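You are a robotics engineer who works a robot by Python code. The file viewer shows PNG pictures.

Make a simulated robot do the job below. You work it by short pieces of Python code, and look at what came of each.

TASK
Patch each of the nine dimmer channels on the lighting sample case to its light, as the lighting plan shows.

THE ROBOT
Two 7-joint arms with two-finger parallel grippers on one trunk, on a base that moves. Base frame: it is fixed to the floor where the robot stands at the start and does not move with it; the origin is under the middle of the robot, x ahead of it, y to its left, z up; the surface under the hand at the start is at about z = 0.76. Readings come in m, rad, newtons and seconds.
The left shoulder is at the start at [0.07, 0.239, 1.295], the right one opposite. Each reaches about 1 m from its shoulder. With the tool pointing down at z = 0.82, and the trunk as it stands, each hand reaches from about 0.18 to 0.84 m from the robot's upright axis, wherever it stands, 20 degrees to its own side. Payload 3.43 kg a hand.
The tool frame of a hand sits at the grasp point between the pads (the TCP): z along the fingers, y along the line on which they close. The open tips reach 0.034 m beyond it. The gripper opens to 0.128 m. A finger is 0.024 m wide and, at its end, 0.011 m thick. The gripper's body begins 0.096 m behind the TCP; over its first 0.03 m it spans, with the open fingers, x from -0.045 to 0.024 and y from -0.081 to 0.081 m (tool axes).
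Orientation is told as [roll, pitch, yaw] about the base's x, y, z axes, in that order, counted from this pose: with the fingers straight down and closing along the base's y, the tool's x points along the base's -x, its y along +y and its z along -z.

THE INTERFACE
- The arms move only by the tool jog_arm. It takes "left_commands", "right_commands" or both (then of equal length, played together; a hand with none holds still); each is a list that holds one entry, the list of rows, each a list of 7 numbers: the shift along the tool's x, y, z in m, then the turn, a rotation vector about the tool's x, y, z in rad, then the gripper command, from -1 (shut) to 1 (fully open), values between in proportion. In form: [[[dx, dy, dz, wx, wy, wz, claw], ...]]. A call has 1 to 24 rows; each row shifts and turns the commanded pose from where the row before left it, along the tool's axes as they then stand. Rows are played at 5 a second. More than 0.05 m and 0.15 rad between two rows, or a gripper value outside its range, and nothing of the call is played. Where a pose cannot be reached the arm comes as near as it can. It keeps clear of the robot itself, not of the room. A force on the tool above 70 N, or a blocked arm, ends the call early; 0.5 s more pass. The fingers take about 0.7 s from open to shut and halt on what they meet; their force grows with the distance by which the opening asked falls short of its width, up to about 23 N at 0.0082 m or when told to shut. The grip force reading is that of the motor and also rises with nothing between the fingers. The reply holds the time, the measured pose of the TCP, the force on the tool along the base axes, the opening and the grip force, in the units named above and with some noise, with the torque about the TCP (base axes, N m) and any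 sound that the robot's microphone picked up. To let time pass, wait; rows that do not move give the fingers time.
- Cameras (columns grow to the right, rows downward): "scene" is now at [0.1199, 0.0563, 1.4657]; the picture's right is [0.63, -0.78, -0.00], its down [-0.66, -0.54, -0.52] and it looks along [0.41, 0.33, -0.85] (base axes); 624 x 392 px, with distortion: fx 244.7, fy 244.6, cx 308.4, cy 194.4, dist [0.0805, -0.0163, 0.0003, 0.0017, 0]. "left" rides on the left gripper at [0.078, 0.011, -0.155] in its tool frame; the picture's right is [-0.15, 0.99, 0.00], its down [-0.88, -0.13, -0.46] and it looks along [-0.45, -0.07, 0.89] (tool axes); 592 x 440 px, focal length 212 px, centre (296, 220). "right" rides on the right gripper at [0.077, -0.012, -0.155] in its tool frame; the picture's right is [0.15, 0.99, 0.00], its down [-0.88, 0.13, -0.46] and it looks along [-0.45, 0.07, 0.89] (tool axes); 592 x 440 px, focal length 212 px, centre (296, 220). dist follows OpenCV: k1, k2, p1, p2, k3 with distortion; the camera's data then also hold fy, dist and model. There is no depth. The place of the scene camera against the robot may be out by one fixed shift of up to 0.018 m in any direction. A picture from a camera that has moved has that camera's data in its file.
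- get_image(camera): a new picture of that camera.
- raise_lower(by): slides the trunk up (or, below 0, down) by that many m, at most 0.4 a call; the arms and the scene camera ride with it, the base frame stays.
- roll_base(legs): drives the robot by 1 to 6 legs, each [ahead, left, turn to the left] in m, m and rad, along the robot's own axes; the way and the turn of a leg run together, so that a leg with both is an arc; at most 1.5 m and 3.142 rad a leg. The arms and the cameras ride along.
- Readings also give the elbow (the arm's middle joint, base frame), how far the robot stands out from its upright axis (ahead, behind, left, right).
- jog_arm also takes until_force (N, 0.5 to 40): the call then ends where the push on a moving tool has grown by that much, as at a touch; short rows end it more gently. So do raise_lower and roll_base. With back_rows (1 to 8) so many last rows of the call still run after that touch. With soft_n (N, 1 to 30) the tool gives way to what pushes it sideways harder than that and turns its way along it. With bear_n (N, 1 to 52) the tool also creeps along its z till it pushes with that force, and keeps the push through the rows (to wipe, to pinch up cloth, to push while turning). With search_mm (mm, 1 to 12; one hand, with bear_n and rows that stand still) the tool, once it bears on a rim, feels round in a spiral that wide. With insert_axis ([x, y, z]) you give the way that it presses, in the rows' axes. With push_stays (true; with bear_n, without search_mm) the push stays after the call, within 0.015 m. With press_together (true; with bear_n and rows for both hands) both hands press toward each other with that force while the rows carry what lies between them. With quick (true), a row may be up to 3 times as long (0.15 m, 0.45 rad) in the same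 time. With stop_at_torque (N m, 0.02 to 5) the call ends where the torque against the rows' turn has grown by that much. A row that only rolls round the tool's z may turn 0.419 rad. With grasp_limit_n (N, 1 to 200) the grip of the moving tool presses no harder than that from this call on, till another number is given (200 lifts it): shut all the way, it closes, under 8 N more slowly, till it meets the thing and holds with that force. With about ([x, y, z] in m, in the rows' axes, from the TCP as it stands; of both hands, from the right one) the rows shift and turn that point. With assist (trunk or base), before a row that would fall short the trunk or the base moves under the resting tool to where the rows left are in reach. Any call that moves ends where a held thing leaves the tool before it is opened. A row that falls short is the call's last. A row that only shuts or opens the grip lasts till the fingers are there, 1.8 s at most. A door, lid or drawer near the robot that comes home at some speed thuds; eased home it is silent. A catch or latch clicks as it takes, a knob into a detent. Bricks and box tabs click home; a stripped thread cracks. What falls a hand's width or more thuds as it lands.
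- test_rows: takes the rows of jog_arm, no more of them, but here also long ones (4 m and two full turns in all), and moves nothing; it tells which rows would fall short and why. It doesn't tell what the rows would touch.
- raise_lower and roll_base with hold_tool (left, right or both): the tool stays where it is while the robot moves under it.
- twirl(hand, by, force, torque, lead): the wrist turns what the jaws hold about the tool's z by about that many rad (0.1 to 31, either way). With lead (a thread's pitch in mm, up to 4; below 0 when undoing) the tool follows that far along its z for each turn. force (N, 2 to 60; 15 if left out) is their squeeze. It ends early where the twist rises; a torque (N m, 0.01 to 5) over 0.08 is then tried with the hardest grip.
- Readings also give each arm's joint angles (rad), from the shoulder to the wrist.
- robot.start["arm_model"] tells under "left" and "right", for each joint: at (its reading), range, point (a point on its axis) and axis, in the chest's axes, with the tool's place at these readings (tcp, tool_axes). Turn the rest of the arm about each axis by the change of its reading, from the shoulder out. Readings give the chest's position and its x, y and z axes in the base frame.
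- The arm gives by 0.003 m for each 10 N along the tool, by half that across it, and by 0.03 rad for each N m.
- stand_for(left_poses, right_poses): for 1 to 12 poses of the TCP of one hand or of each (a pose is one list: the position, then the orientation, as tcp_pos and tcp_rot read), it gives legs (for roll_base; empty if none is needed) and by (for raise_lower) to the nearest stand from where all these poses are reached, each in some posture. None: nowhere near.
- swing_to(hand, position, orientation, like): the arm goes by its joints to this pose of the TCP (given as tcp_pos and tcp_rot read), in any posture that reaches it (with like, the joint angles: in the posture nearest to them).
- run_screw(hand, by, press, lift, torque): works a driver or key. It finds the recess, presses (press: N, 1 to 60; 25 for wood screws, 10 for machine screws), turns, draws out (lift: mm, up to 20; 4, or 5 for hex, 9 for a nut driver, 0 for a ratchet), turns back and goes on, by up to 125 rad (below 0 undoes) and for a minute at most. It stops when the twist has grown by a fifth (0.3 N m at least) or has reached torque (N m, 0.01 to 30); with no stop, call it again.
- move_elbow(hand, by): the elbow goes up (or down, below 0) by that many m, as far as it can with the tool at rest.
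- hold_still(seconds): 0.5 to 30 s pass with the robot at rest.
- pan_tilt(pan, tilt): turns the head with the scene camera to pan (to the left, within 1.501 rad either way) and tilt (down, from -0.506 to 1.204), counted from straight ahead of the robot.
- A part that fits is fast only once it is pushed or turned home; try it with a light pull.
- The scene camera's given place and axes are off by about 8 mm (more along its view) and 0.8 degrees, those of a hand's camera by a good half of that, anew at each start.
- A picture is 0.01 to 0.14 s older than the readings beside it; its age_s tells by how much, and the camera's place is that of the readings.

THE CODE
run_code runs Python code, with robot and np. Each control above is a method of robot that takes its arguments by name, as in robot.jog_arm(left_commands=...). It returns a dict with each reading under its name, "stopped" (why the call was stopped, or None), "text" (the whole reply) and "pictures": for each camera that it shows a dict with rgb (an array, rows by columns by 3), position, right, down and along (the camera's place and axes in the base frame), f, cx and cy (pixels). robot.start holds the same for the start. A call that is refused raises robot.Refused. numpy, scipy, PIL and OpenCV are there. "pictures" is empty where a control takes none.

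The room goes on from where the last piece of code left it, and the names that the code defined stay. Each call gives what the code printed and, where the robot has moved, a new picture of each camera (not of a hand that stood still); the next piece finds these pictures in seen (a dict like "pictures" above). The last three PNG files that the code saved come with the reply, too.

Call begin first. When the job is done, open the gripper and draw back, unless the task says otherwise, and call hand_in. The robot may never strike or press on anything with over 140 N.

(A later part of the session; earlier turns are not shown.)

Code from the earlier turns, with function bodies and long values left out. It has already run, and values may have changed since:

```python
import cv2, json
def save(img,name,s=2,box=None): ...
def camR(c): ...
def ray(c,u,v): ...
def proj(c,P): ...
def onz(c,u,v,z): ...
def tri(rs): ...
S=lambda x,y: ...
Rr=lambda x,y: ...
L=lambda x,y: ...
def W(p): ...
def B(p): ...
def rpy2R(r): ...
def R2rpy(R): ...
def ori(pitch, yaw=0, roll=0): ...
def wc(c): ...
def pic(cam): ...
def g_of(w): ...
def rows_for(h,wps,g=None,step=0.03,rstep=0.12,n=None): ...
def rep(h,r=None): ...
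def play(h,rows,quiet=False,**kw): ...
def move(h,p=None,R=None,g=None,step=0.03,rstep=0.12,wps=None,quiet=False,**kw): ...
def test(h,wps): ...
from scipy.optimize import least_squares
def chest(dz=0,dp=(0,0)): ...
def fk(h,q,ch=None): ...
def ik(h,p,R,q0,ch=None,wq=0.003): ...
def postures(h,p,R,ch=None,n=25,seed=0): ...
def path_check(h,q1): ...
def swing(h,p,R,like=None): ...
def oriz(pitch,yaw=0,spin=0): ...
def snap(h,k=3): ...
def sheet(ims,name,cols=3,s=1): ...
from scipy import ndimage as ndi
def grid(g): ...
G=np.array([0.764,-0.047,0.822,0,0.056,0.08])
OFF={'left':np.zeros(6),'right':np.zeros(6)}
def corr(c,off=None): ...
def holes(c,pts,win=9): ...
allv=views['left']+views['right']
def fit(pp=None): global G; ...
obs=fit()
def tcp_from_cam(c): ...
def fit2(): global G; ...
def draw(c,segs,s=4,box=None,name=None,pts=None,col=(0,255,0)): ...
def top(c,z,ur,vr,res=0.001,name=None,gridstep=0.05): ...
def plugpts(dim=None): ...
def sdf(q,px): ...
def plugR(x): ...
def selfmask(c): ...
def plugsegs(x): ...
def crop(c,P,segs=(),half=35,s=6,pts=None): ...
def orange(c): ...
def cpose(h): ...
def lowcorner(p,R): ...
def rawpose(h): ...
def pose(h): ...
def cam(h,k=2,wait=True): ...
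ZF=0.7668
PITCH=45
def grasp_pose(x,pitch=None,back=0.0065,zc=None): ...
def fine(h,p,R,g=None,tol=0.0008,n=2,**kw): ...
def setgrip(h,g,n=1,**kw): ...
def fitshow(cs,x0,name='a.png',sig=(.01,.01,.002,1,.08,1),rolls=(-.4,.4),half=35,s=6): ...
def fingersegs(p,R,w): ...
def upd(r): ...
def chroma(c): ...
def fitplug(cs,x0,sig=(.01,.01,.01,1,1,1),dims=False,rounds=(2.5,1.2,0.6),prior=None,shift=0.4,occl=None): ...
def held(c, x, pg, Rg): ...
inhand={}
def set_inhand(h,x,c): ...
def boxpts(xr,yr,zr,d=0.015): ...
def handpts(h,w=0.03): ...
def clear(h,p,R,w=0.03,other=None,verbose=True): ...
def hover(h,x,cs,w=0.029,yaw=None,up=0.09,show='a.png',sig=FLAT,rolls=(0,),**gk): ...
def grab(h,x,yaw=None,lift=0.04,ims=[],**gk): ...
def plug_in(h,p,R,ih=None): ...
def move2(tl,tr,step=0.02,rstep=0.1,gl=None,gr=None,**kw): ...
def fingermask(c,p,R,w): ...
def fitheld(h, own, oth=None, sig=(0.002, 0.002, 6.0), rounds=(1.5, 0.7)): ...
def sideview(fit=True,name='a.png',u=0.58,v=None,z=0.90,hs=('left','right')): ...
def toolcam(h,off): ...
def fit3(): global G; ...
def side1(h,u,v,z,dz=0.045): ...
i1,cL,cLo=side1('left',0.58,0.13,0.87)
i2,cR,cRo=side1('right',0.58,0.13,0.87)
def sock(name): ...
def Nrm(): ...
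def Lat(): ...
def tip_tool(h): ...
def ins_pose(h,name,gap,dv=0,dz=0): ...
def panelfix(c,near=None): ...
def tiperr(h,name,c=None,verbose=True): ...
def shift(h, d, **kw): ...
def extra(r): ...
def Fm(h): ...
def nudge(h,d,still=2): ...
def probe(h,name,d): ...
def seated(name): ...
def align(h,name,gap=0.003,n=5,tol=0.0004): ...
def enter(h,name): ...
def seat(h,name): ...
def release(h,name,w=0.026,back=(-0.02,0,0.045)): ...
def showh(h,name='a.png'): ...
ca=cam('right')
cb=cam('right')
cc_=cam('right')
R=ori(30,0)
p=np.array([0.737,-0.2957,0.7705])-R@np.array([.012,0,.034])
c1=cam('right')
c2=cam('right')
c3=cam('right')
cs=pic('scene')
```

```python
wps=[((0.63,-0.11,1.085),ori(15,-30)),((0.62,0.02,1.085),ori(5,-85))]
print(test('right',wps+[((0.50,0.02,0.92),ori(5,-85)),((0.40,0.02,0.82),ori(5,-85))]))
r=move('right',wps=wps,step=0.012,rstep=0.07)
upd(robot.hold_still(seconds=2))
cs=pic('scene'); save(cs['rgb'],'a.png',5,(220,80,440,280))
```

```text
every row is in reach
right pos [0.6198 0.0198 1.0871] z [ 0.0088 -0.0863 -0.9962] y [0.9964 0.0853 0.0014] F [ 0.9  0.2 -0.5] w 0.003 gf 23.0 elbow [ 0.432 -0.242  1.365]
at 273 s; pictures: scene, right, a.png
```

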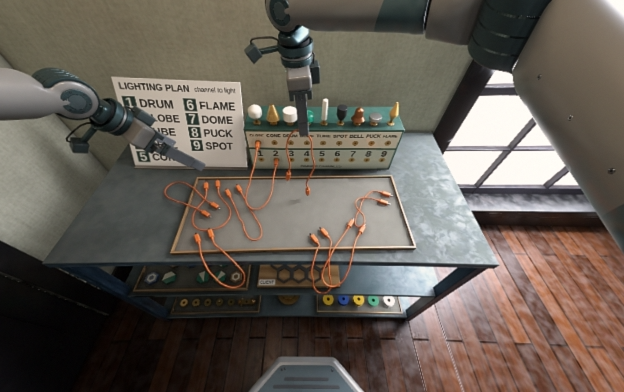

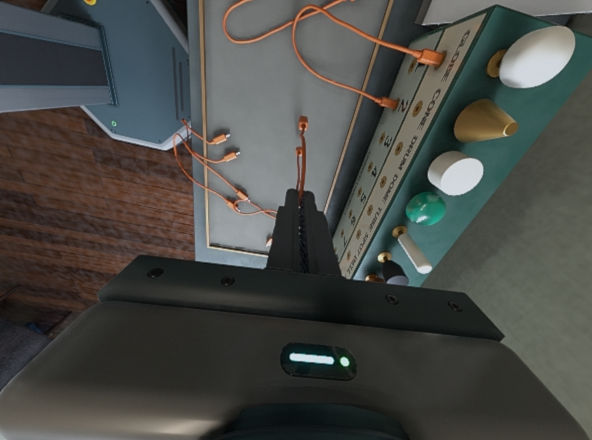

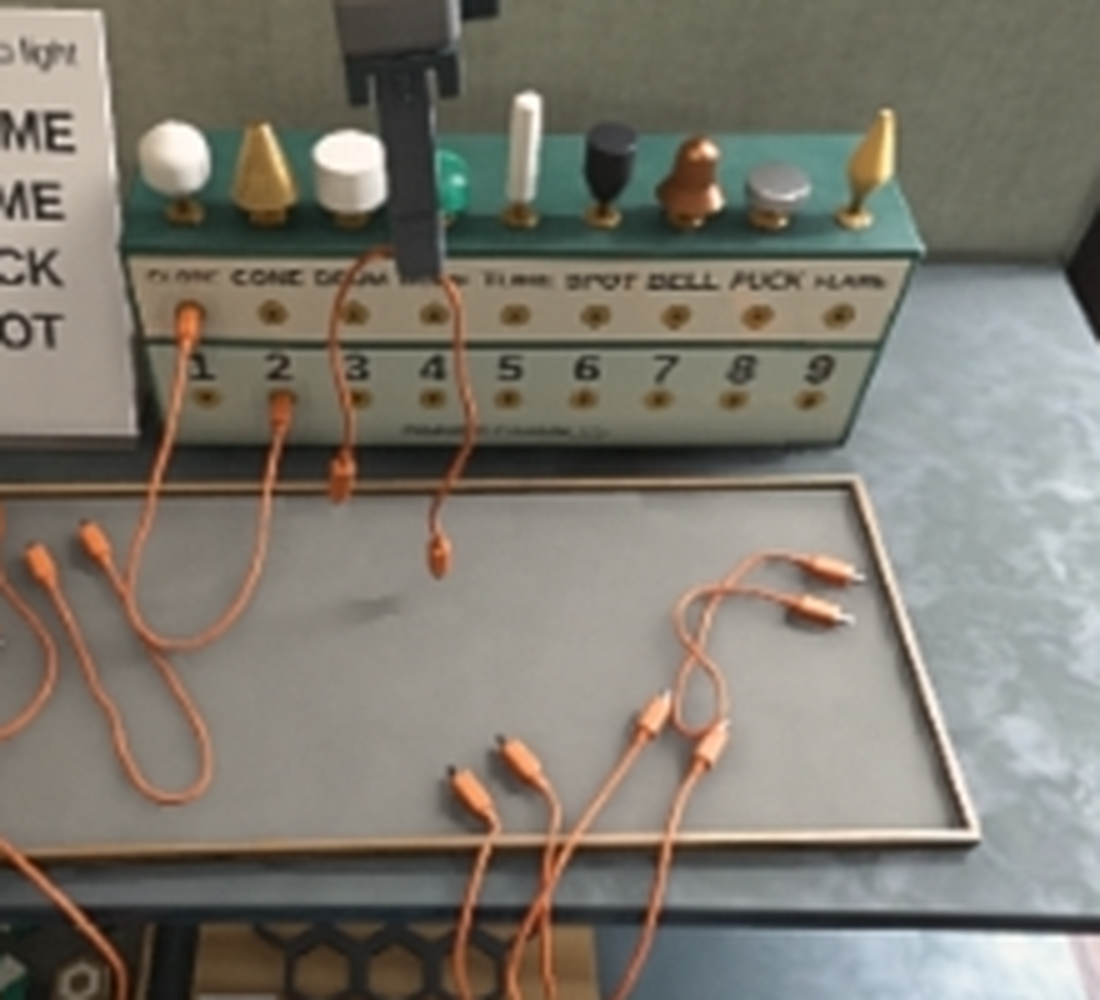

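```python
Rl=ori(5,-85)
r=move('right',(0.67,0.04,1.085),Rl,step=0.008,quiet=True); upd(robot.hold_still(seconds=1.5))
r=move('right',wps=[((0.64,0.04,1.06),Rl),((0.57,0.04,1.025),Rl),((0.51,0.04,0.975),Rl),((0.46,0.04,0.91),Rl),((0.43,0.04,0.85),Rl),((0.42,0.04,0.825),Rl)],step=0.012)
cs=pic('scene'); save(cs['rgb'],'a.png',5,(220,120,440,320))
```

```text
right pos [0.4178 0.0373 0.8242] z [ 0.0078 -0.0903 -0.9959] y [ 0.9957  0.0927 -0.0006] F [1.1 1.1 0.1] w 0.003 gf 23.4 elbow [ 0.37  -0.276  1.075]
at 284 s; pictures: scene, right, a.png
```

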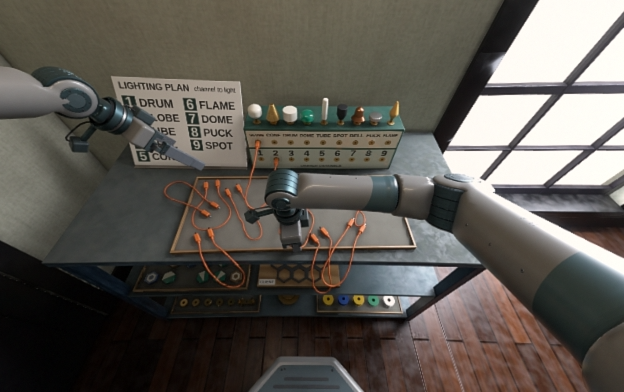

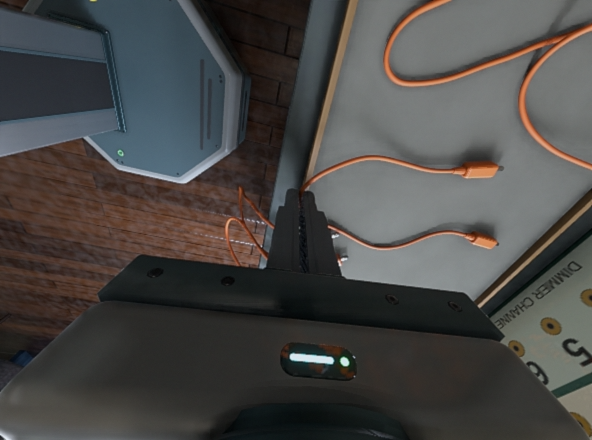

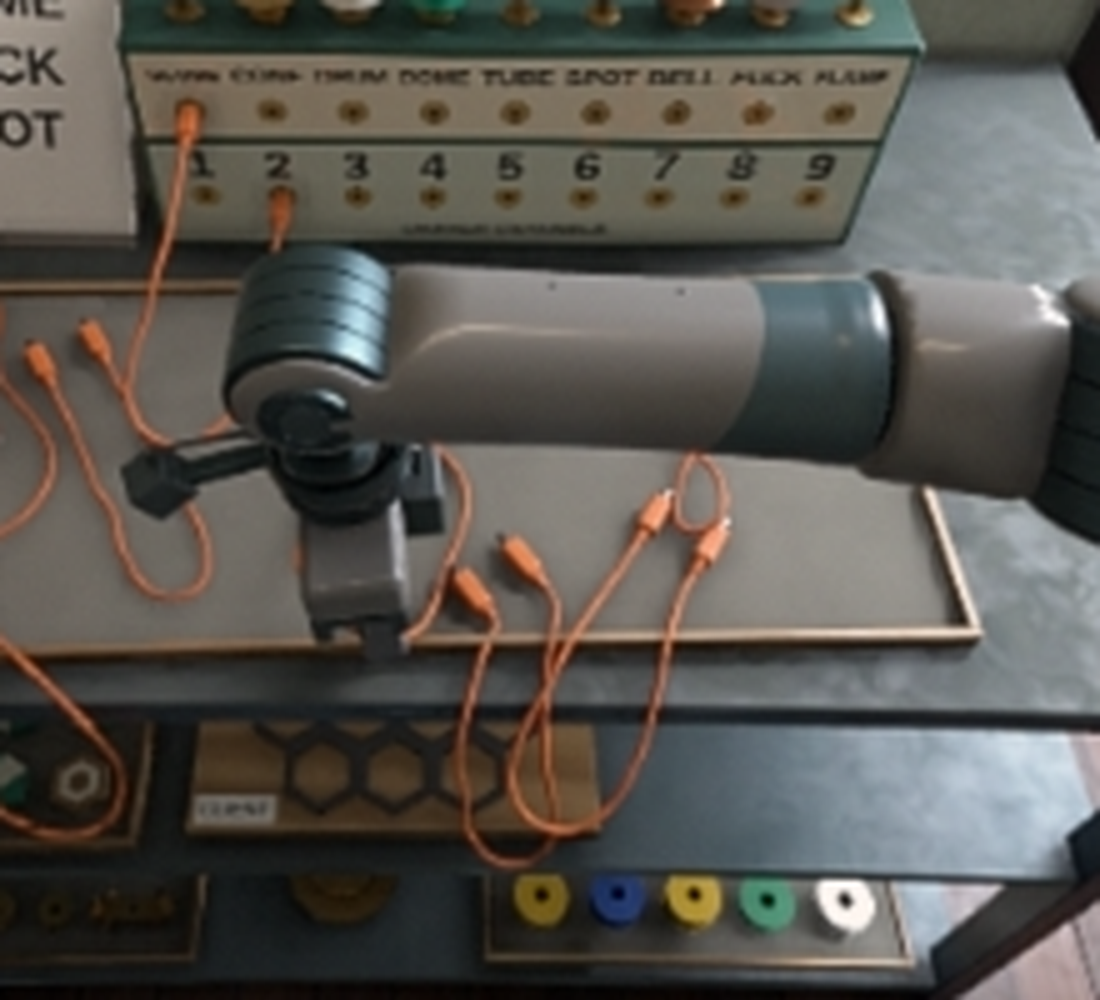

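```python
setgrip('right',g_of(0.025)); setgrip('right',g_of(0.025),1)
r=move('right',wps=[((0.42,0.04,0.89),Rl),((0.55,0.03,0.88),ori(5,-60))],step=0.02,quiet=True); ca=cam('right')
r=move('right',(0.67,0.02,0.87),ori(8,0),g=g_of(0.09),quiet=True); cb=cam('right')
sheet([top(c,0.7745,(0.40,0.72),(-0.1,0.16),0.0005) for c in(ca,cb)],'a.png',2)
```

```text
at 291 s; pictures: scene, right, a.png
```

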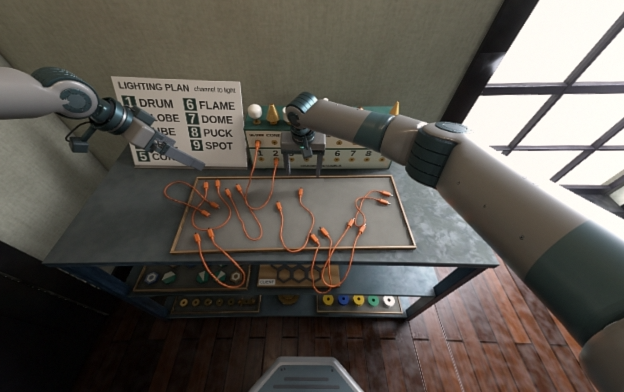

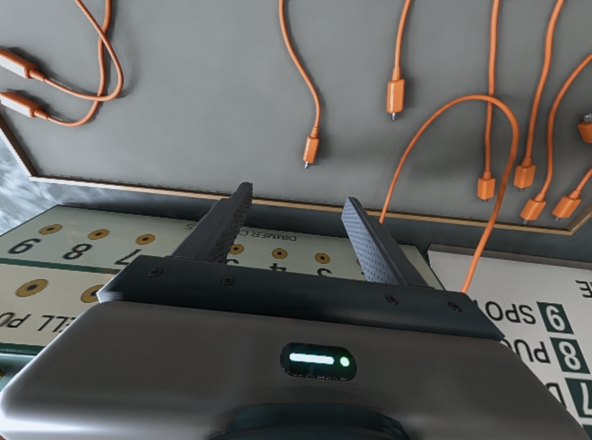

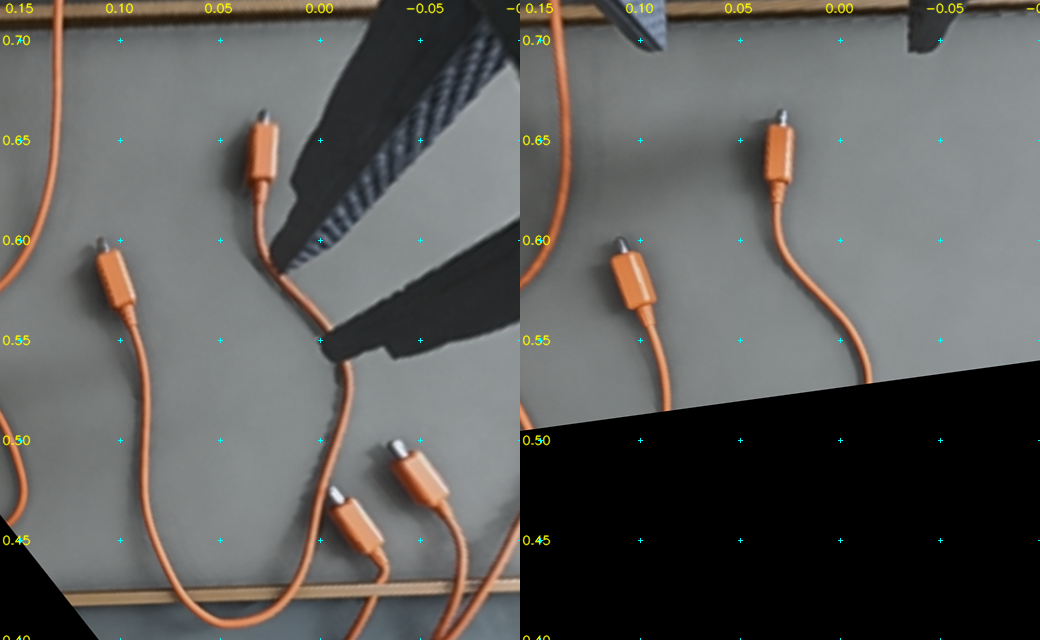

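```python
for x0 in([0.580,0.103,0.7745,0.33,0,0],[0.643,0.029,0.7745,-0.05,0,0]):
    print(fitplug([ca,cb],x0,sig=(.01,.01,.003,1,.01,.01),dims=True))
DIM=[0.0275,0.013,0.002]
FLAT=(.01,.01,.0005,1,.012,.05)
xa,_=fitshow([ca,cb],[0.580,0.103,0.7745,0.33,0,0],None,FLAT,(0,))
xb,_=fitshow([ca,cb],[0.643,0.029,0.7745,-0.05,0,0],None,FLAT,(0,))
def hover(h,x,cs,w=0.029,yaw=None,up=0.09,show='a.png',sig=None,rolls=(0,),**gk):
    xg=np.array(x,float)
    if yaw is not None: xg[3]=np.radians(yaw)
    p,R=grasp_pose(xg,**gk); cl_=clear(h,p,R,w); assert cl_['hand']>0.02 and cl_['case']>0.004,cl_
    t=test(h,[(p+[0,0,up],R),(p,R)]); assert 'every row' in t,t
    move(h,wps=[(p+[0,0,up],R),(p+[0,0,.03],R)],g=g_of(w),quiet=True)
    x0=np.array(x,float)
    if sig is None: x0[[2,4,5]]=[0.7745,0,0]
    c=cam(h); x,ims=fitshow(cs+[c],x0,name=show,sig=sig or FLAT,rolls=rolls); return x,c,ims
def grasp_pose(x,pitch=None,back=0.0075,zc=None):
    R=ori(PITCH if pitch is None else pitch,np.degrees(x[3])); a=np.array([np.cos(x[3]),np.sin(x[3]),0])
    c=x[:3]-back*a; c[2]=ZF+0.0012 if zc is None else zc
    return c-R@np.array([.012,0,.034]),R
r=move('right',(0.62,-0.16,0.92),ori(45,10),quiet=True)
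xa,c1,ims=hover('left',xa,[ca,cb])
c4=grab('left',xa,ims=ims)
r=move('left',(0.57,0.22,0.87),ori(45,-45),step=0.015,rstep=0.08)
```

```text
(array([ 0.5793,  0.1026,  0.7765,  0.344 , -0.0034, -0.0062,  0.0278,  0.0134]), np.float64(0.12989948474071764))
(array([ 0.6409,  0.0305,  0.7773, -0.0559, -0.0015, -0.0056,  0.0272,  0.0132]), np.float64(0.11482141194871974))
plug [0.5793 0.1029 0.7756] deg [19.8 -0.3 -2.5] err 0.147
plug [0.6417 0.0305 0.775 ] deg [-3.2 -0.1 -2.3] err 0.122
left clear {'hand': 0.095, 'case': 0.171, 'lamps': 0.212, 'plan': 0.204, 'table': 0.001}
plug [0.579  0.1034 0.7753] deg [20.  -0.1  0.5] err 0.157
at grasp [ 0.0004 -0.0009 -0.0004]
width 0.012 23.6
inhand left [0.0011 0.     0.0339] 45.05493274609955
width 0.012
left pos [0.5704 0.2213 0.8698] z [ 0.5014 -0.5014 -0.7051] y [ 0.704   0.7102 -0.0044] F [ 0.6 -0.2 -0.4] w 0.012 gf 23.3 elbow [0.305 0.546 1.264]
at 307 s; pictures: scene, right, left, a.png
```

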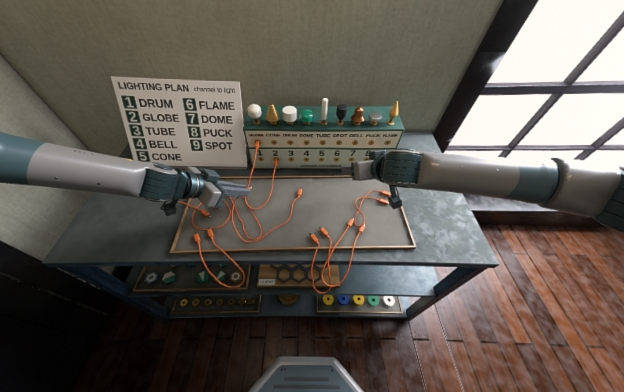

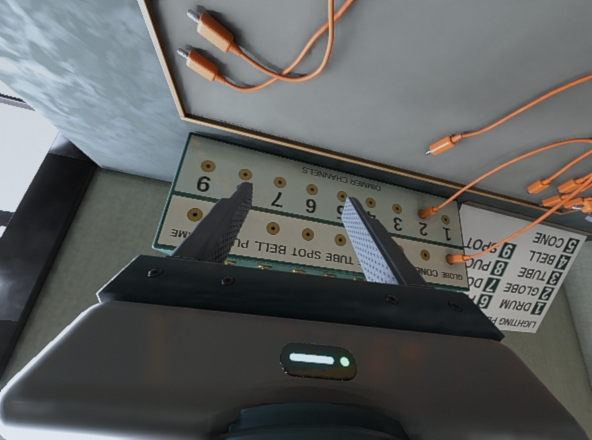

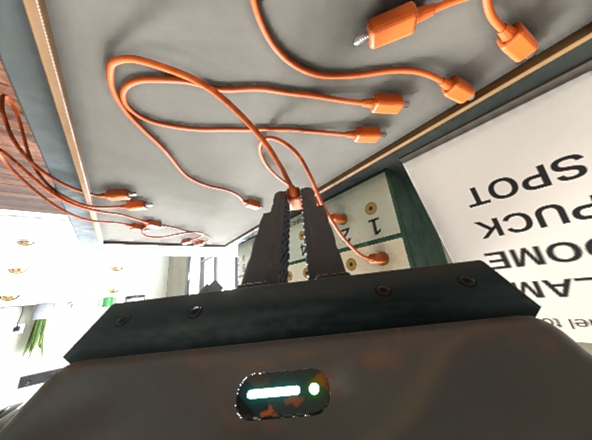

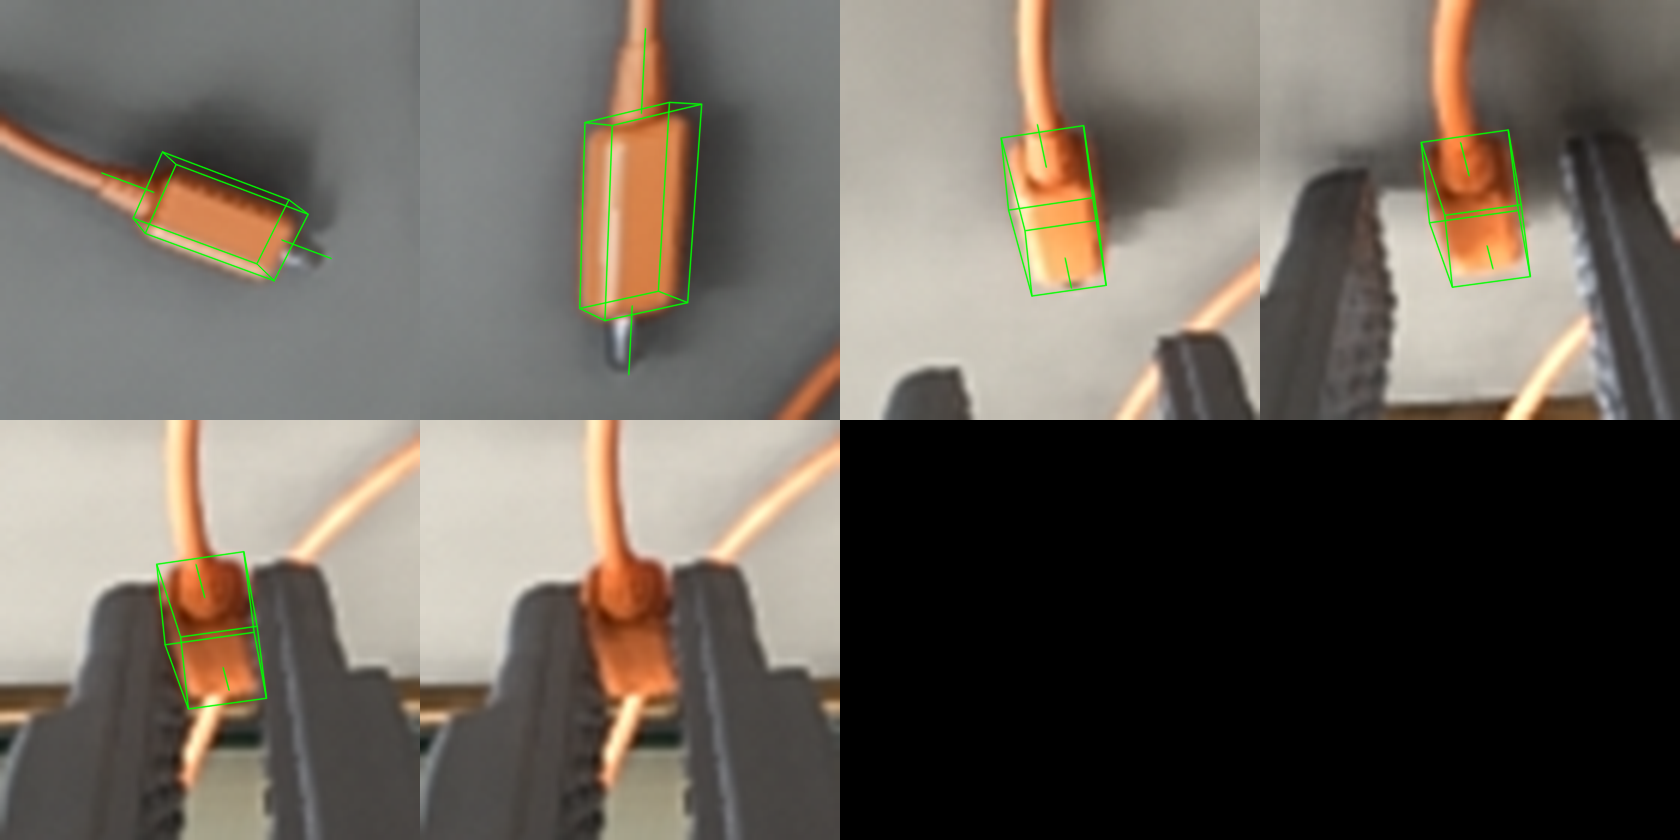

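```python
def upshift(h,c,ih=None):
    cen,ang=ih or inhand[h]; a=np.radians(ang); up=np.array([-np.sin(a),0,-np.cos(a)])
    tc=toolcam(h,OFF[h]); box,cone,pin=plugpts(); ax=np.array([-np.cos(a),0,np.sin(a)]); Rp=np.c_[ax,[0,1,0],up]
    q=proj(tc,cen+box@Rp.T); lo=np.floor(q.min(0)).astype(int)-5; hi=np.ceil(q.max(0)).astype(int)+5
    yy,xx=np.mgrid[lo[1]:hi[1],lo[0]:hi[0]]; px=np.c_[xx.ravel(),yy.ravel()].astype(float)
    strip=sdf(proj(tc,cen+np.r_[box*[1,.6,1]+[0,0,.005],box*[1,.6,1]-[0,0,.005]]@Rp.T),px)<0
    tail=sdf(proj(tc,cen+(cone*[1,1,1]-[0.006,0,0])@Rp.T),px)>0
    px=px[strip&tail]; t=orange(c)[px[:,1].astype(int),px[:,0].astype(int)]
    ts=np.arange(-.003,.00301,.0001); E=[]
    for s in ts:
        d=sdf(proj(tc,cen+s*up+box@Rp.T),px)-.25; E.append(np.abs(1/(1+np.exp(np.clip(d/.3,-30,30)))-t).sum())
    s=ts[int(np.argmin(E))]; return s,up
print('first lead', upshift('left',cL,[np.array([0.0036,0,0.0344]),44.9])[0], upshift('right',cR,[np.array([0.0026,0,0.0334]),45.])[0])
print('now left',upshift('left',c4)[0]); cl4=c4
def survey(h,x,off=(0.03,0,0.095),pitch=8,yaw=0,w=0.09,name='b.png',rng=0.09):
    p=np.array([x[0]+off[0],x[1]+off[1],0.775+off[2]]); R=ori(pitch,yaw); k=clear(h,p,R,w,verbose=False); assert min(k['hand']-.01,k['case'],k['lamps'],k['plan'])>0.012,k
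    move(h,p,R,g=g_of(w),quiet=True); c=cam(h)
    if name: top(c,0.7745,(x[0]-rng,x[0]+rng),(x[1]-rng,x[1]+rng),0.0003,name,gridstep=.02)
    return c
def findplug(cs,x,yaws=(0,),name=None,sig=None):
    out=[]
    for dy in yaws:
        x0=np.array([x[0],x[1],0.7745,x[3]+np.radians(dy),0,0]); out.append(fitplug(cs,x0,sig=sig or (.03,.03,.0005,1,.012,.05),rounds=(4,2,1.2,.6)))
    x,e=min(out,key=lambda a:a[1]); print('found',x[:3],np.degrees(x[3:]).round(1),round(e,3))
    if name: sheet([crop(c,x[:3],plugsegs(x)) for c in cs],name,4)
    return x
ca=survey('right',xb); xb=findplug([ca],xb,(0,-20))
xb,c1,ims=hover('right',xb,[ca])
c4=grab('right',xb,ims=ims); print('now right',upshift('right',c4)[0]); cr4=c4
```

```text
first lead 0.0013999999999999924 0.0003999999999999941
now left 0.0029999999999999897
found [0.64   0.0326 0.7747] [-11.4  -0.   -3. ] 0.176
right clear {'hand': 0.061, 'case': 0.114, 'lamps': 0.167, 'plan': 0.192, 'table': 0.001}
plug [0.6403 0.0331 0.7748] deg [-11.4  -0.1  -2.4] err 0.171
at grasp [-0.0006 -0.0003 -0.0003]
width 0.0123 23.2
inhand right [0.0011 0.     0.0345] 45.2559882487286
width 0.0123
now right -0.00020000000000000486
at 318 s; pictures: scene, right, b.png, a.png
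```

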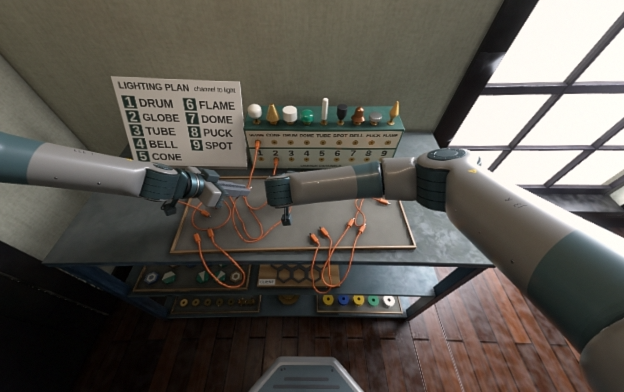

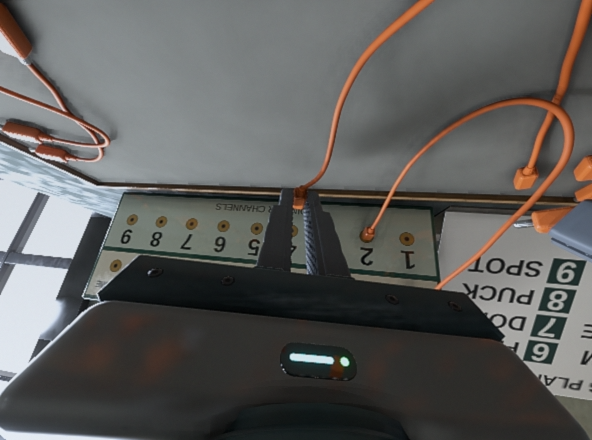

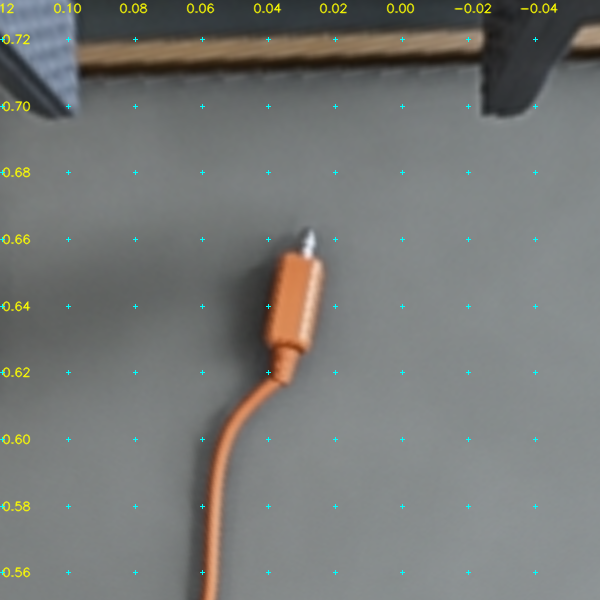

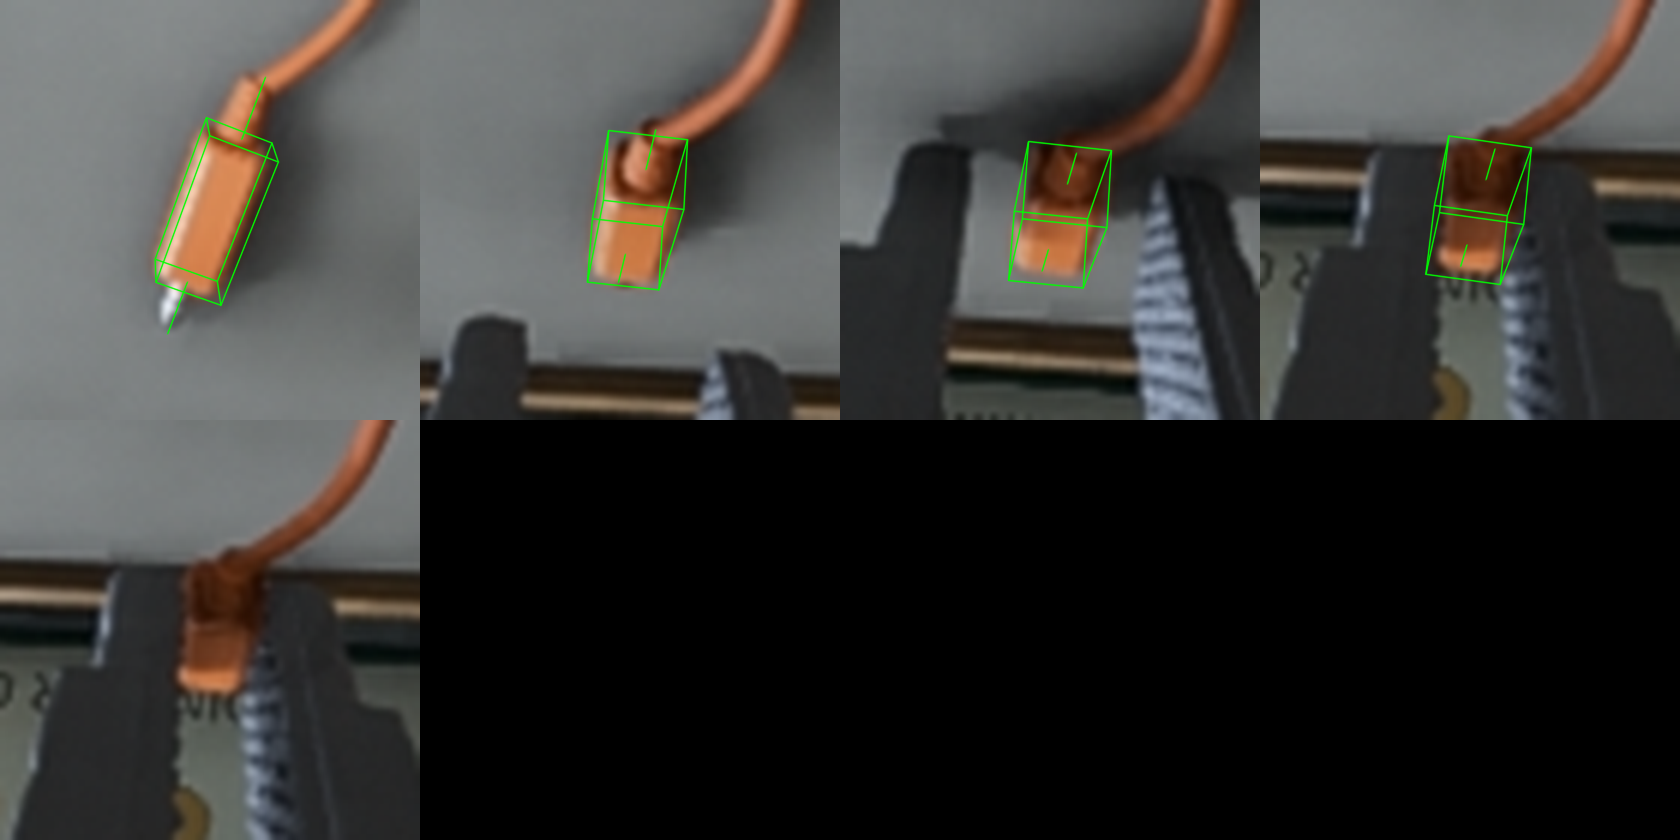

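```python
def updir(h): a=np.radians(inhand[h][1]); return np.array([-np.sin(a),0,-np.cos(a)])
inhand['left'][0]=inhand['left'][0]-0.0008*updir('left'); inhand['right'][0]=inhand['right'][0]-0.0003*updir('right')
BIAS={'left':np.array([0,0,0.0003]),'right':np.array([0,0,0.])}
def seat(h,name):
    snap=False; deep=[]; log=[]
    def pr(d):
        r=nudge(h,(d,0,0),3); F=Fm(h); e,c=tiperr(h,name,cam(h,1,wait=False),verbose=False); ex=extra(r)
        log.append('%.1f/%.0f%s'%(e[0]*1000,F[0],('['+ex[0]+']') if ex else '')); return e,F,ex
    for k in range(14):
        e,F,ex=pr(0.003 if k==0 else 0.002); snap|=any('snap' in l for l in ex); deep.append(e[0])
        if -F[0]>17 or (snap and -F[0]>12.5 and len(deep)>1 and deep[-1]-deep[-2]<0.0004): break
    d0=e[0]; print(' pushed',(e*1000).round(1),F)
    for k in range(12):
        e,F,ex=pr(-float(np.clip((2.6-F[0])/2.8e3,0.0007,0.004)))
        if F[0]>2.0 or e[0]<d0-0.001: break
    held=F[0]>2.0 and e[0]>d0-0.001
    e,F,ex=pr(0.003)
    print(' depth/force:',' '.join(log)); print(' snap',snap,'held',held,'tip',(e*1000).round(1),F); return snap and held
def plug(h,name):
    p,R=ins_pose(h,name,0.012); fine(h,p,R)
    align(h,name); ok=enter(h,name)
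    if ok: ok=seat(h,name)
    im=showh(h,None); return ok,im
p,R=ins_pose('right','L5',0.012); pl=np.array([0.62,0.165,0.92]); Rl=ori(45,-30)
clear('right',p,R,other=(pl,Rl)); clear('left',pl,Rl,other=(p,R))
r=move2((pl,Rl),(p+[-0.02,0,0.01],R),step=0.012)
ok,im=plug('right','L5'); sheet([im],'a.png',1)
```

```text
right clear {'hand': 0.102, 'case': 0.024, 'lamps': 0.075, 'plan': 0.218, 'table': 0.04}
left clear {'hand': 0.094, 'case': 0.107, 'lamps': 0.114, 'plan': 0.113, 'table': 0.12}
 aligned [-2.1  0.1 -0.1] iters 1 F [ 0.1  0.  -0.4]
 touch [4.3 0.  0.8] F [ 1.2 -1.8  0.5] True []
 pushed [10.1  0.1  0.7] [-15.2  -4.2   3.5]
 depth/force: 4.3/-4 4.9/-7 5.8/-10 8.8/-8[heard: snap] 10.0/-8 10.1/-12 10.1/-15 10.0/-7 10.0/1 10.0/2 10.0/-3
 snap True held True tip [10.   0.1  0.8] [-3.3 -3.4  2.3]
at 338 s; pictures: scene, right, left, a.png
```

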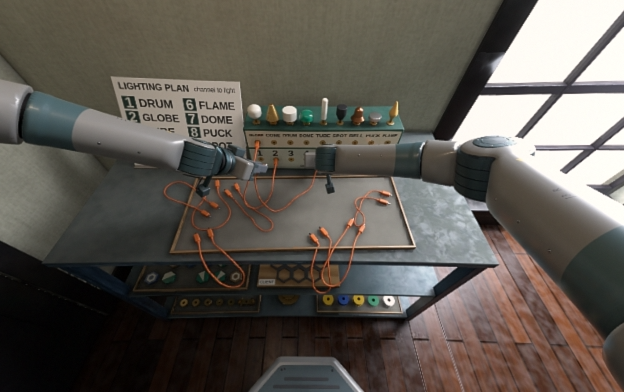

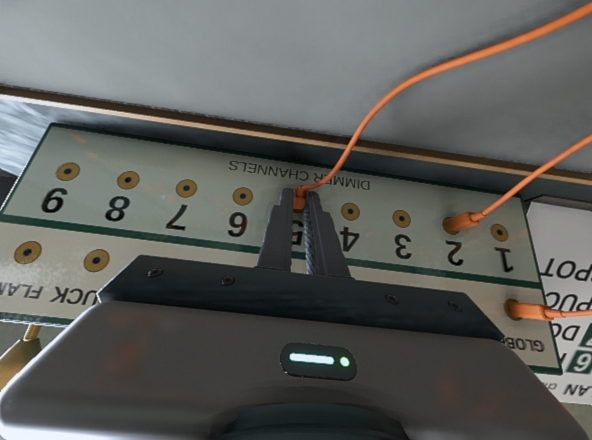

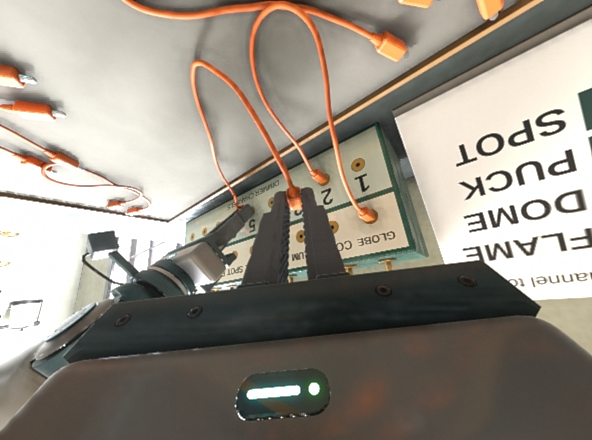

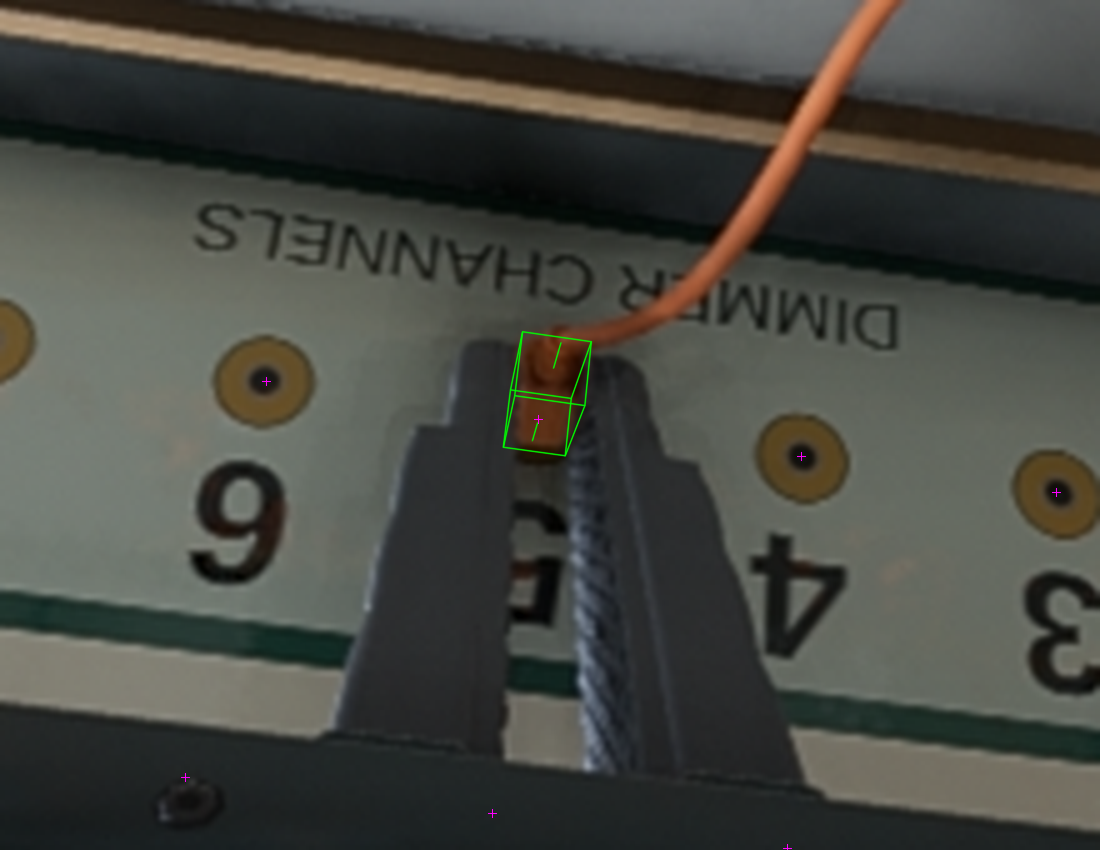

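```python
BIAS['right']=np.array([0,0,0.0004])
r=release('right','L5'); print(r['stopped'])
r=move('right',(0.62,-0.2,0.96),ori(40,20),quiet=True)
p,R=ins_pose('left','U2',0.012); clear('left',p,R)
r=move('left',wps=[(p+[-0.04,0,0.01],R),(p,R)],step=0.012,quiet=True)
ok,im=plug('left','U2'); sheet([im],'a.png',1)
if ok:
    r=release('left','U2'); print(r['stopped'])
    r=move('left',(0.58,0.30,1.02),ori(35,-30),quiet=True)
```

```text
None
left clear {'hand': 0.181, 'case': 0.026, 'lamps': 0.033, 'plan': 0.085, 'table': 0.121}
 aligned [-2.7 -0.4  0.5] iters 2 F [ 0.3 -0.   0.1]
 touch [ 3.  -0.1  0.5] F [ 0.2 -0.5 -0.3] True []
 pushed [ 9.2 -0.1  0.4] [-15.7   1.4   2.6]
 depth/force: 3.0/-4 3.8/-7 4.4/-9 7.6/-8[heard: snap] 9.2/-10 9.2/-16 9.2/-8 9.0/2 9.1/-1
 snap True held True tip [ 9.1 -0.1  0.5] [-1.2 -1.3  1.1]
None
at 370 s; pictures: scene, right, left, a.png
```

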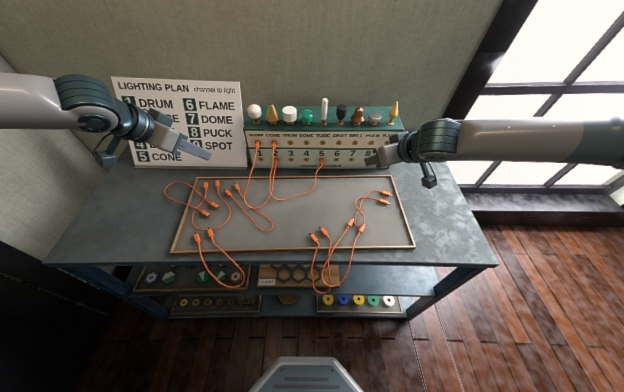

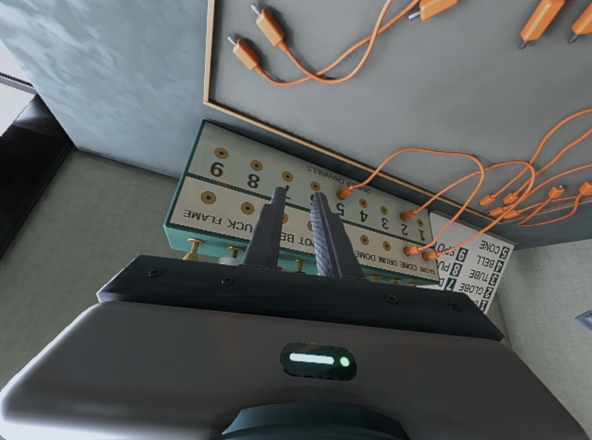

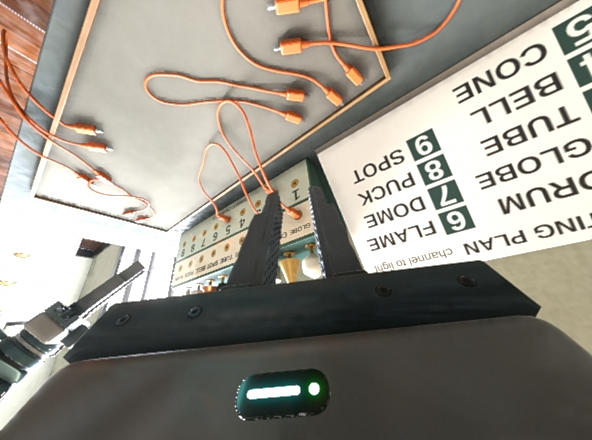

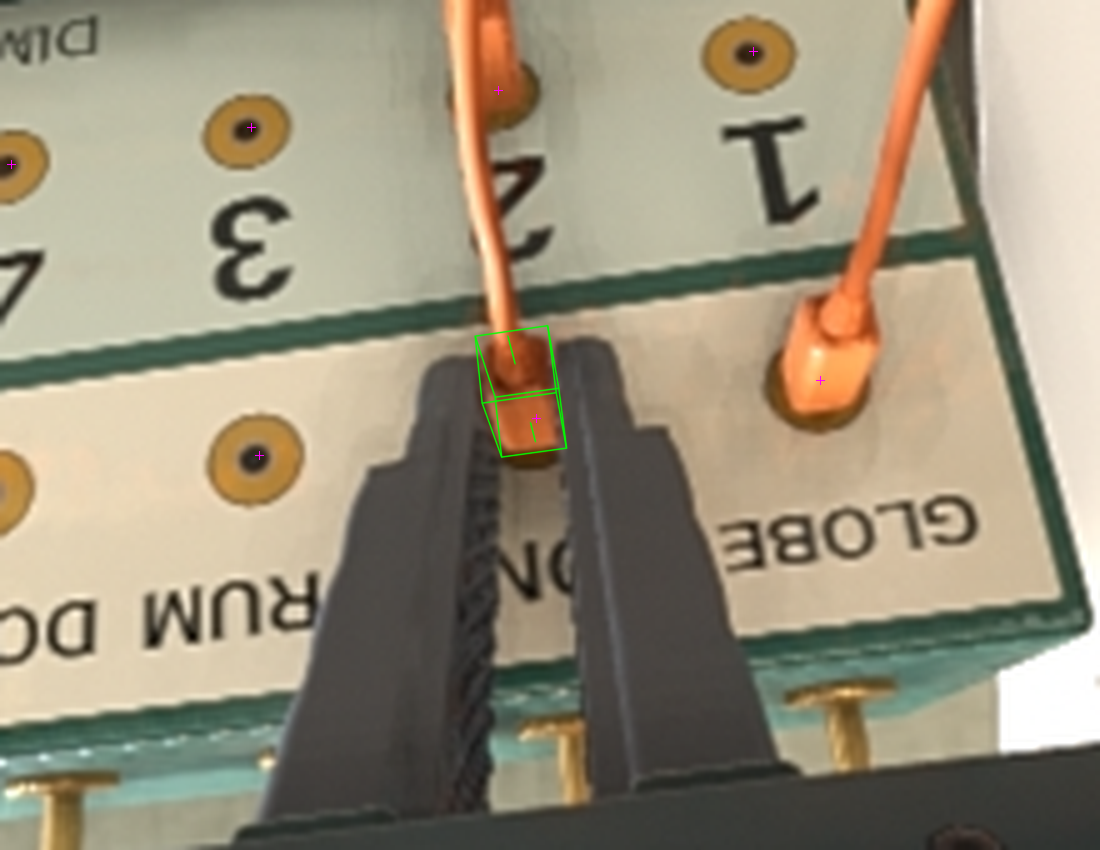

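```python
RES=0.0004; VS=np.arange(0.27,-0.27,-RES); ZS=np.arange(0.125+0.015,-0.05,-RES)
def panelP(vs,zs):
    V,Z=np.meshgrid(vs,zs); return np.array([G[0],G[1],G[2]])+V.reshape(-1,1)*Lat()+Z.reshape(-1,1)*np.array([0,0,1.]),V.shape
def rectify(c,img,vs=VS,zs=ZS,interp=cv2.INTER_CUBIC,border=0):
    P,sh=panelP(vs,zs); q=proj(c,P); q[((P-c['position'])@c['along'])<0.03]=-20
    return cv2.remap(img,q[:,0].reshape(sh).astype(np.float32),q[:,1].reshape(sh).astype(np.float32),interp,borderValue=border)
acc=np.zeros((len(ZS),len(VS),3)); wsum=np.zeros((len(ZS),len(VS)))
for c,o in zip(allv,obs):
    cc=corr(c); cc['p2'],cc['R2']=tcp_from_cam(c); cc['w']=0.128; cc.pop('sm',None); o=np.array(o); P=grid(G)[o[:,0].astype(int)]
    s=least_squares(lambda d:np.r_[(proj(corr(cc,d),P)-o[:,1:]).ravel()/0.1,d/np.array([.001]*3+[.003]*3)],np.zeros(6),loss='cauchy',x_scale=1e-3)
    m=(~ndi.binary_dilation(selfmask(cc),iterations=6)).astype(np.float32); m[275:]=0; m[:3]=0; m[:,:3]=0; m[:,-3:]=0
    c2=corr(cc,s.x); im=rectify(c2,c['rgb']).astype(float); mm=rectify(c2,m,interp=cv2.INTER_NEAREST)
    Pp,sh=panelP(VS,ZS); dvec=Pp-c2['position']; dep=np.maximum(dvec@c2['along'],.05); w=((dvec@Nrm())/dep**3).reshape(sh)**2*mm
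    g=np.median(im[mm>0],0); acc+=im/g*150*w[...,None]; wsum+=w
REF=acc/np.maximum(wsum,1e-9)[...,None]; save(np.clip(REF,0,255).astype(np.uint8),'a.png',1.2)
for nm in('U8','L6','U6','L8'):
    p,R=ins_pose('left',nm,-0.012); print(nm,test('left',[((0.6,0.0,1.0),ori(45)),(p,R)]))
```

```text
U8 left hand would fall short: row 2 (row 2: the arm would meet the other arm; short by 0.12 m and 0.0 rad; the last pose is in reach with the trunk moved by -0.1 m; with assist the robot looks for a place from which the rows are in reach)
L6 every row is in reach
U6 every row is in reach
L8 left hand would fall short: row 2 (row 2: the arm would meet the other arm; short by 0.141 m and 0.0 rad; the last pose is in reach with the trunk moved by -0.15 m; with assist the robot looks for a place from which the rows are in reach)
at 370 s; pictures: scene, a.png
```

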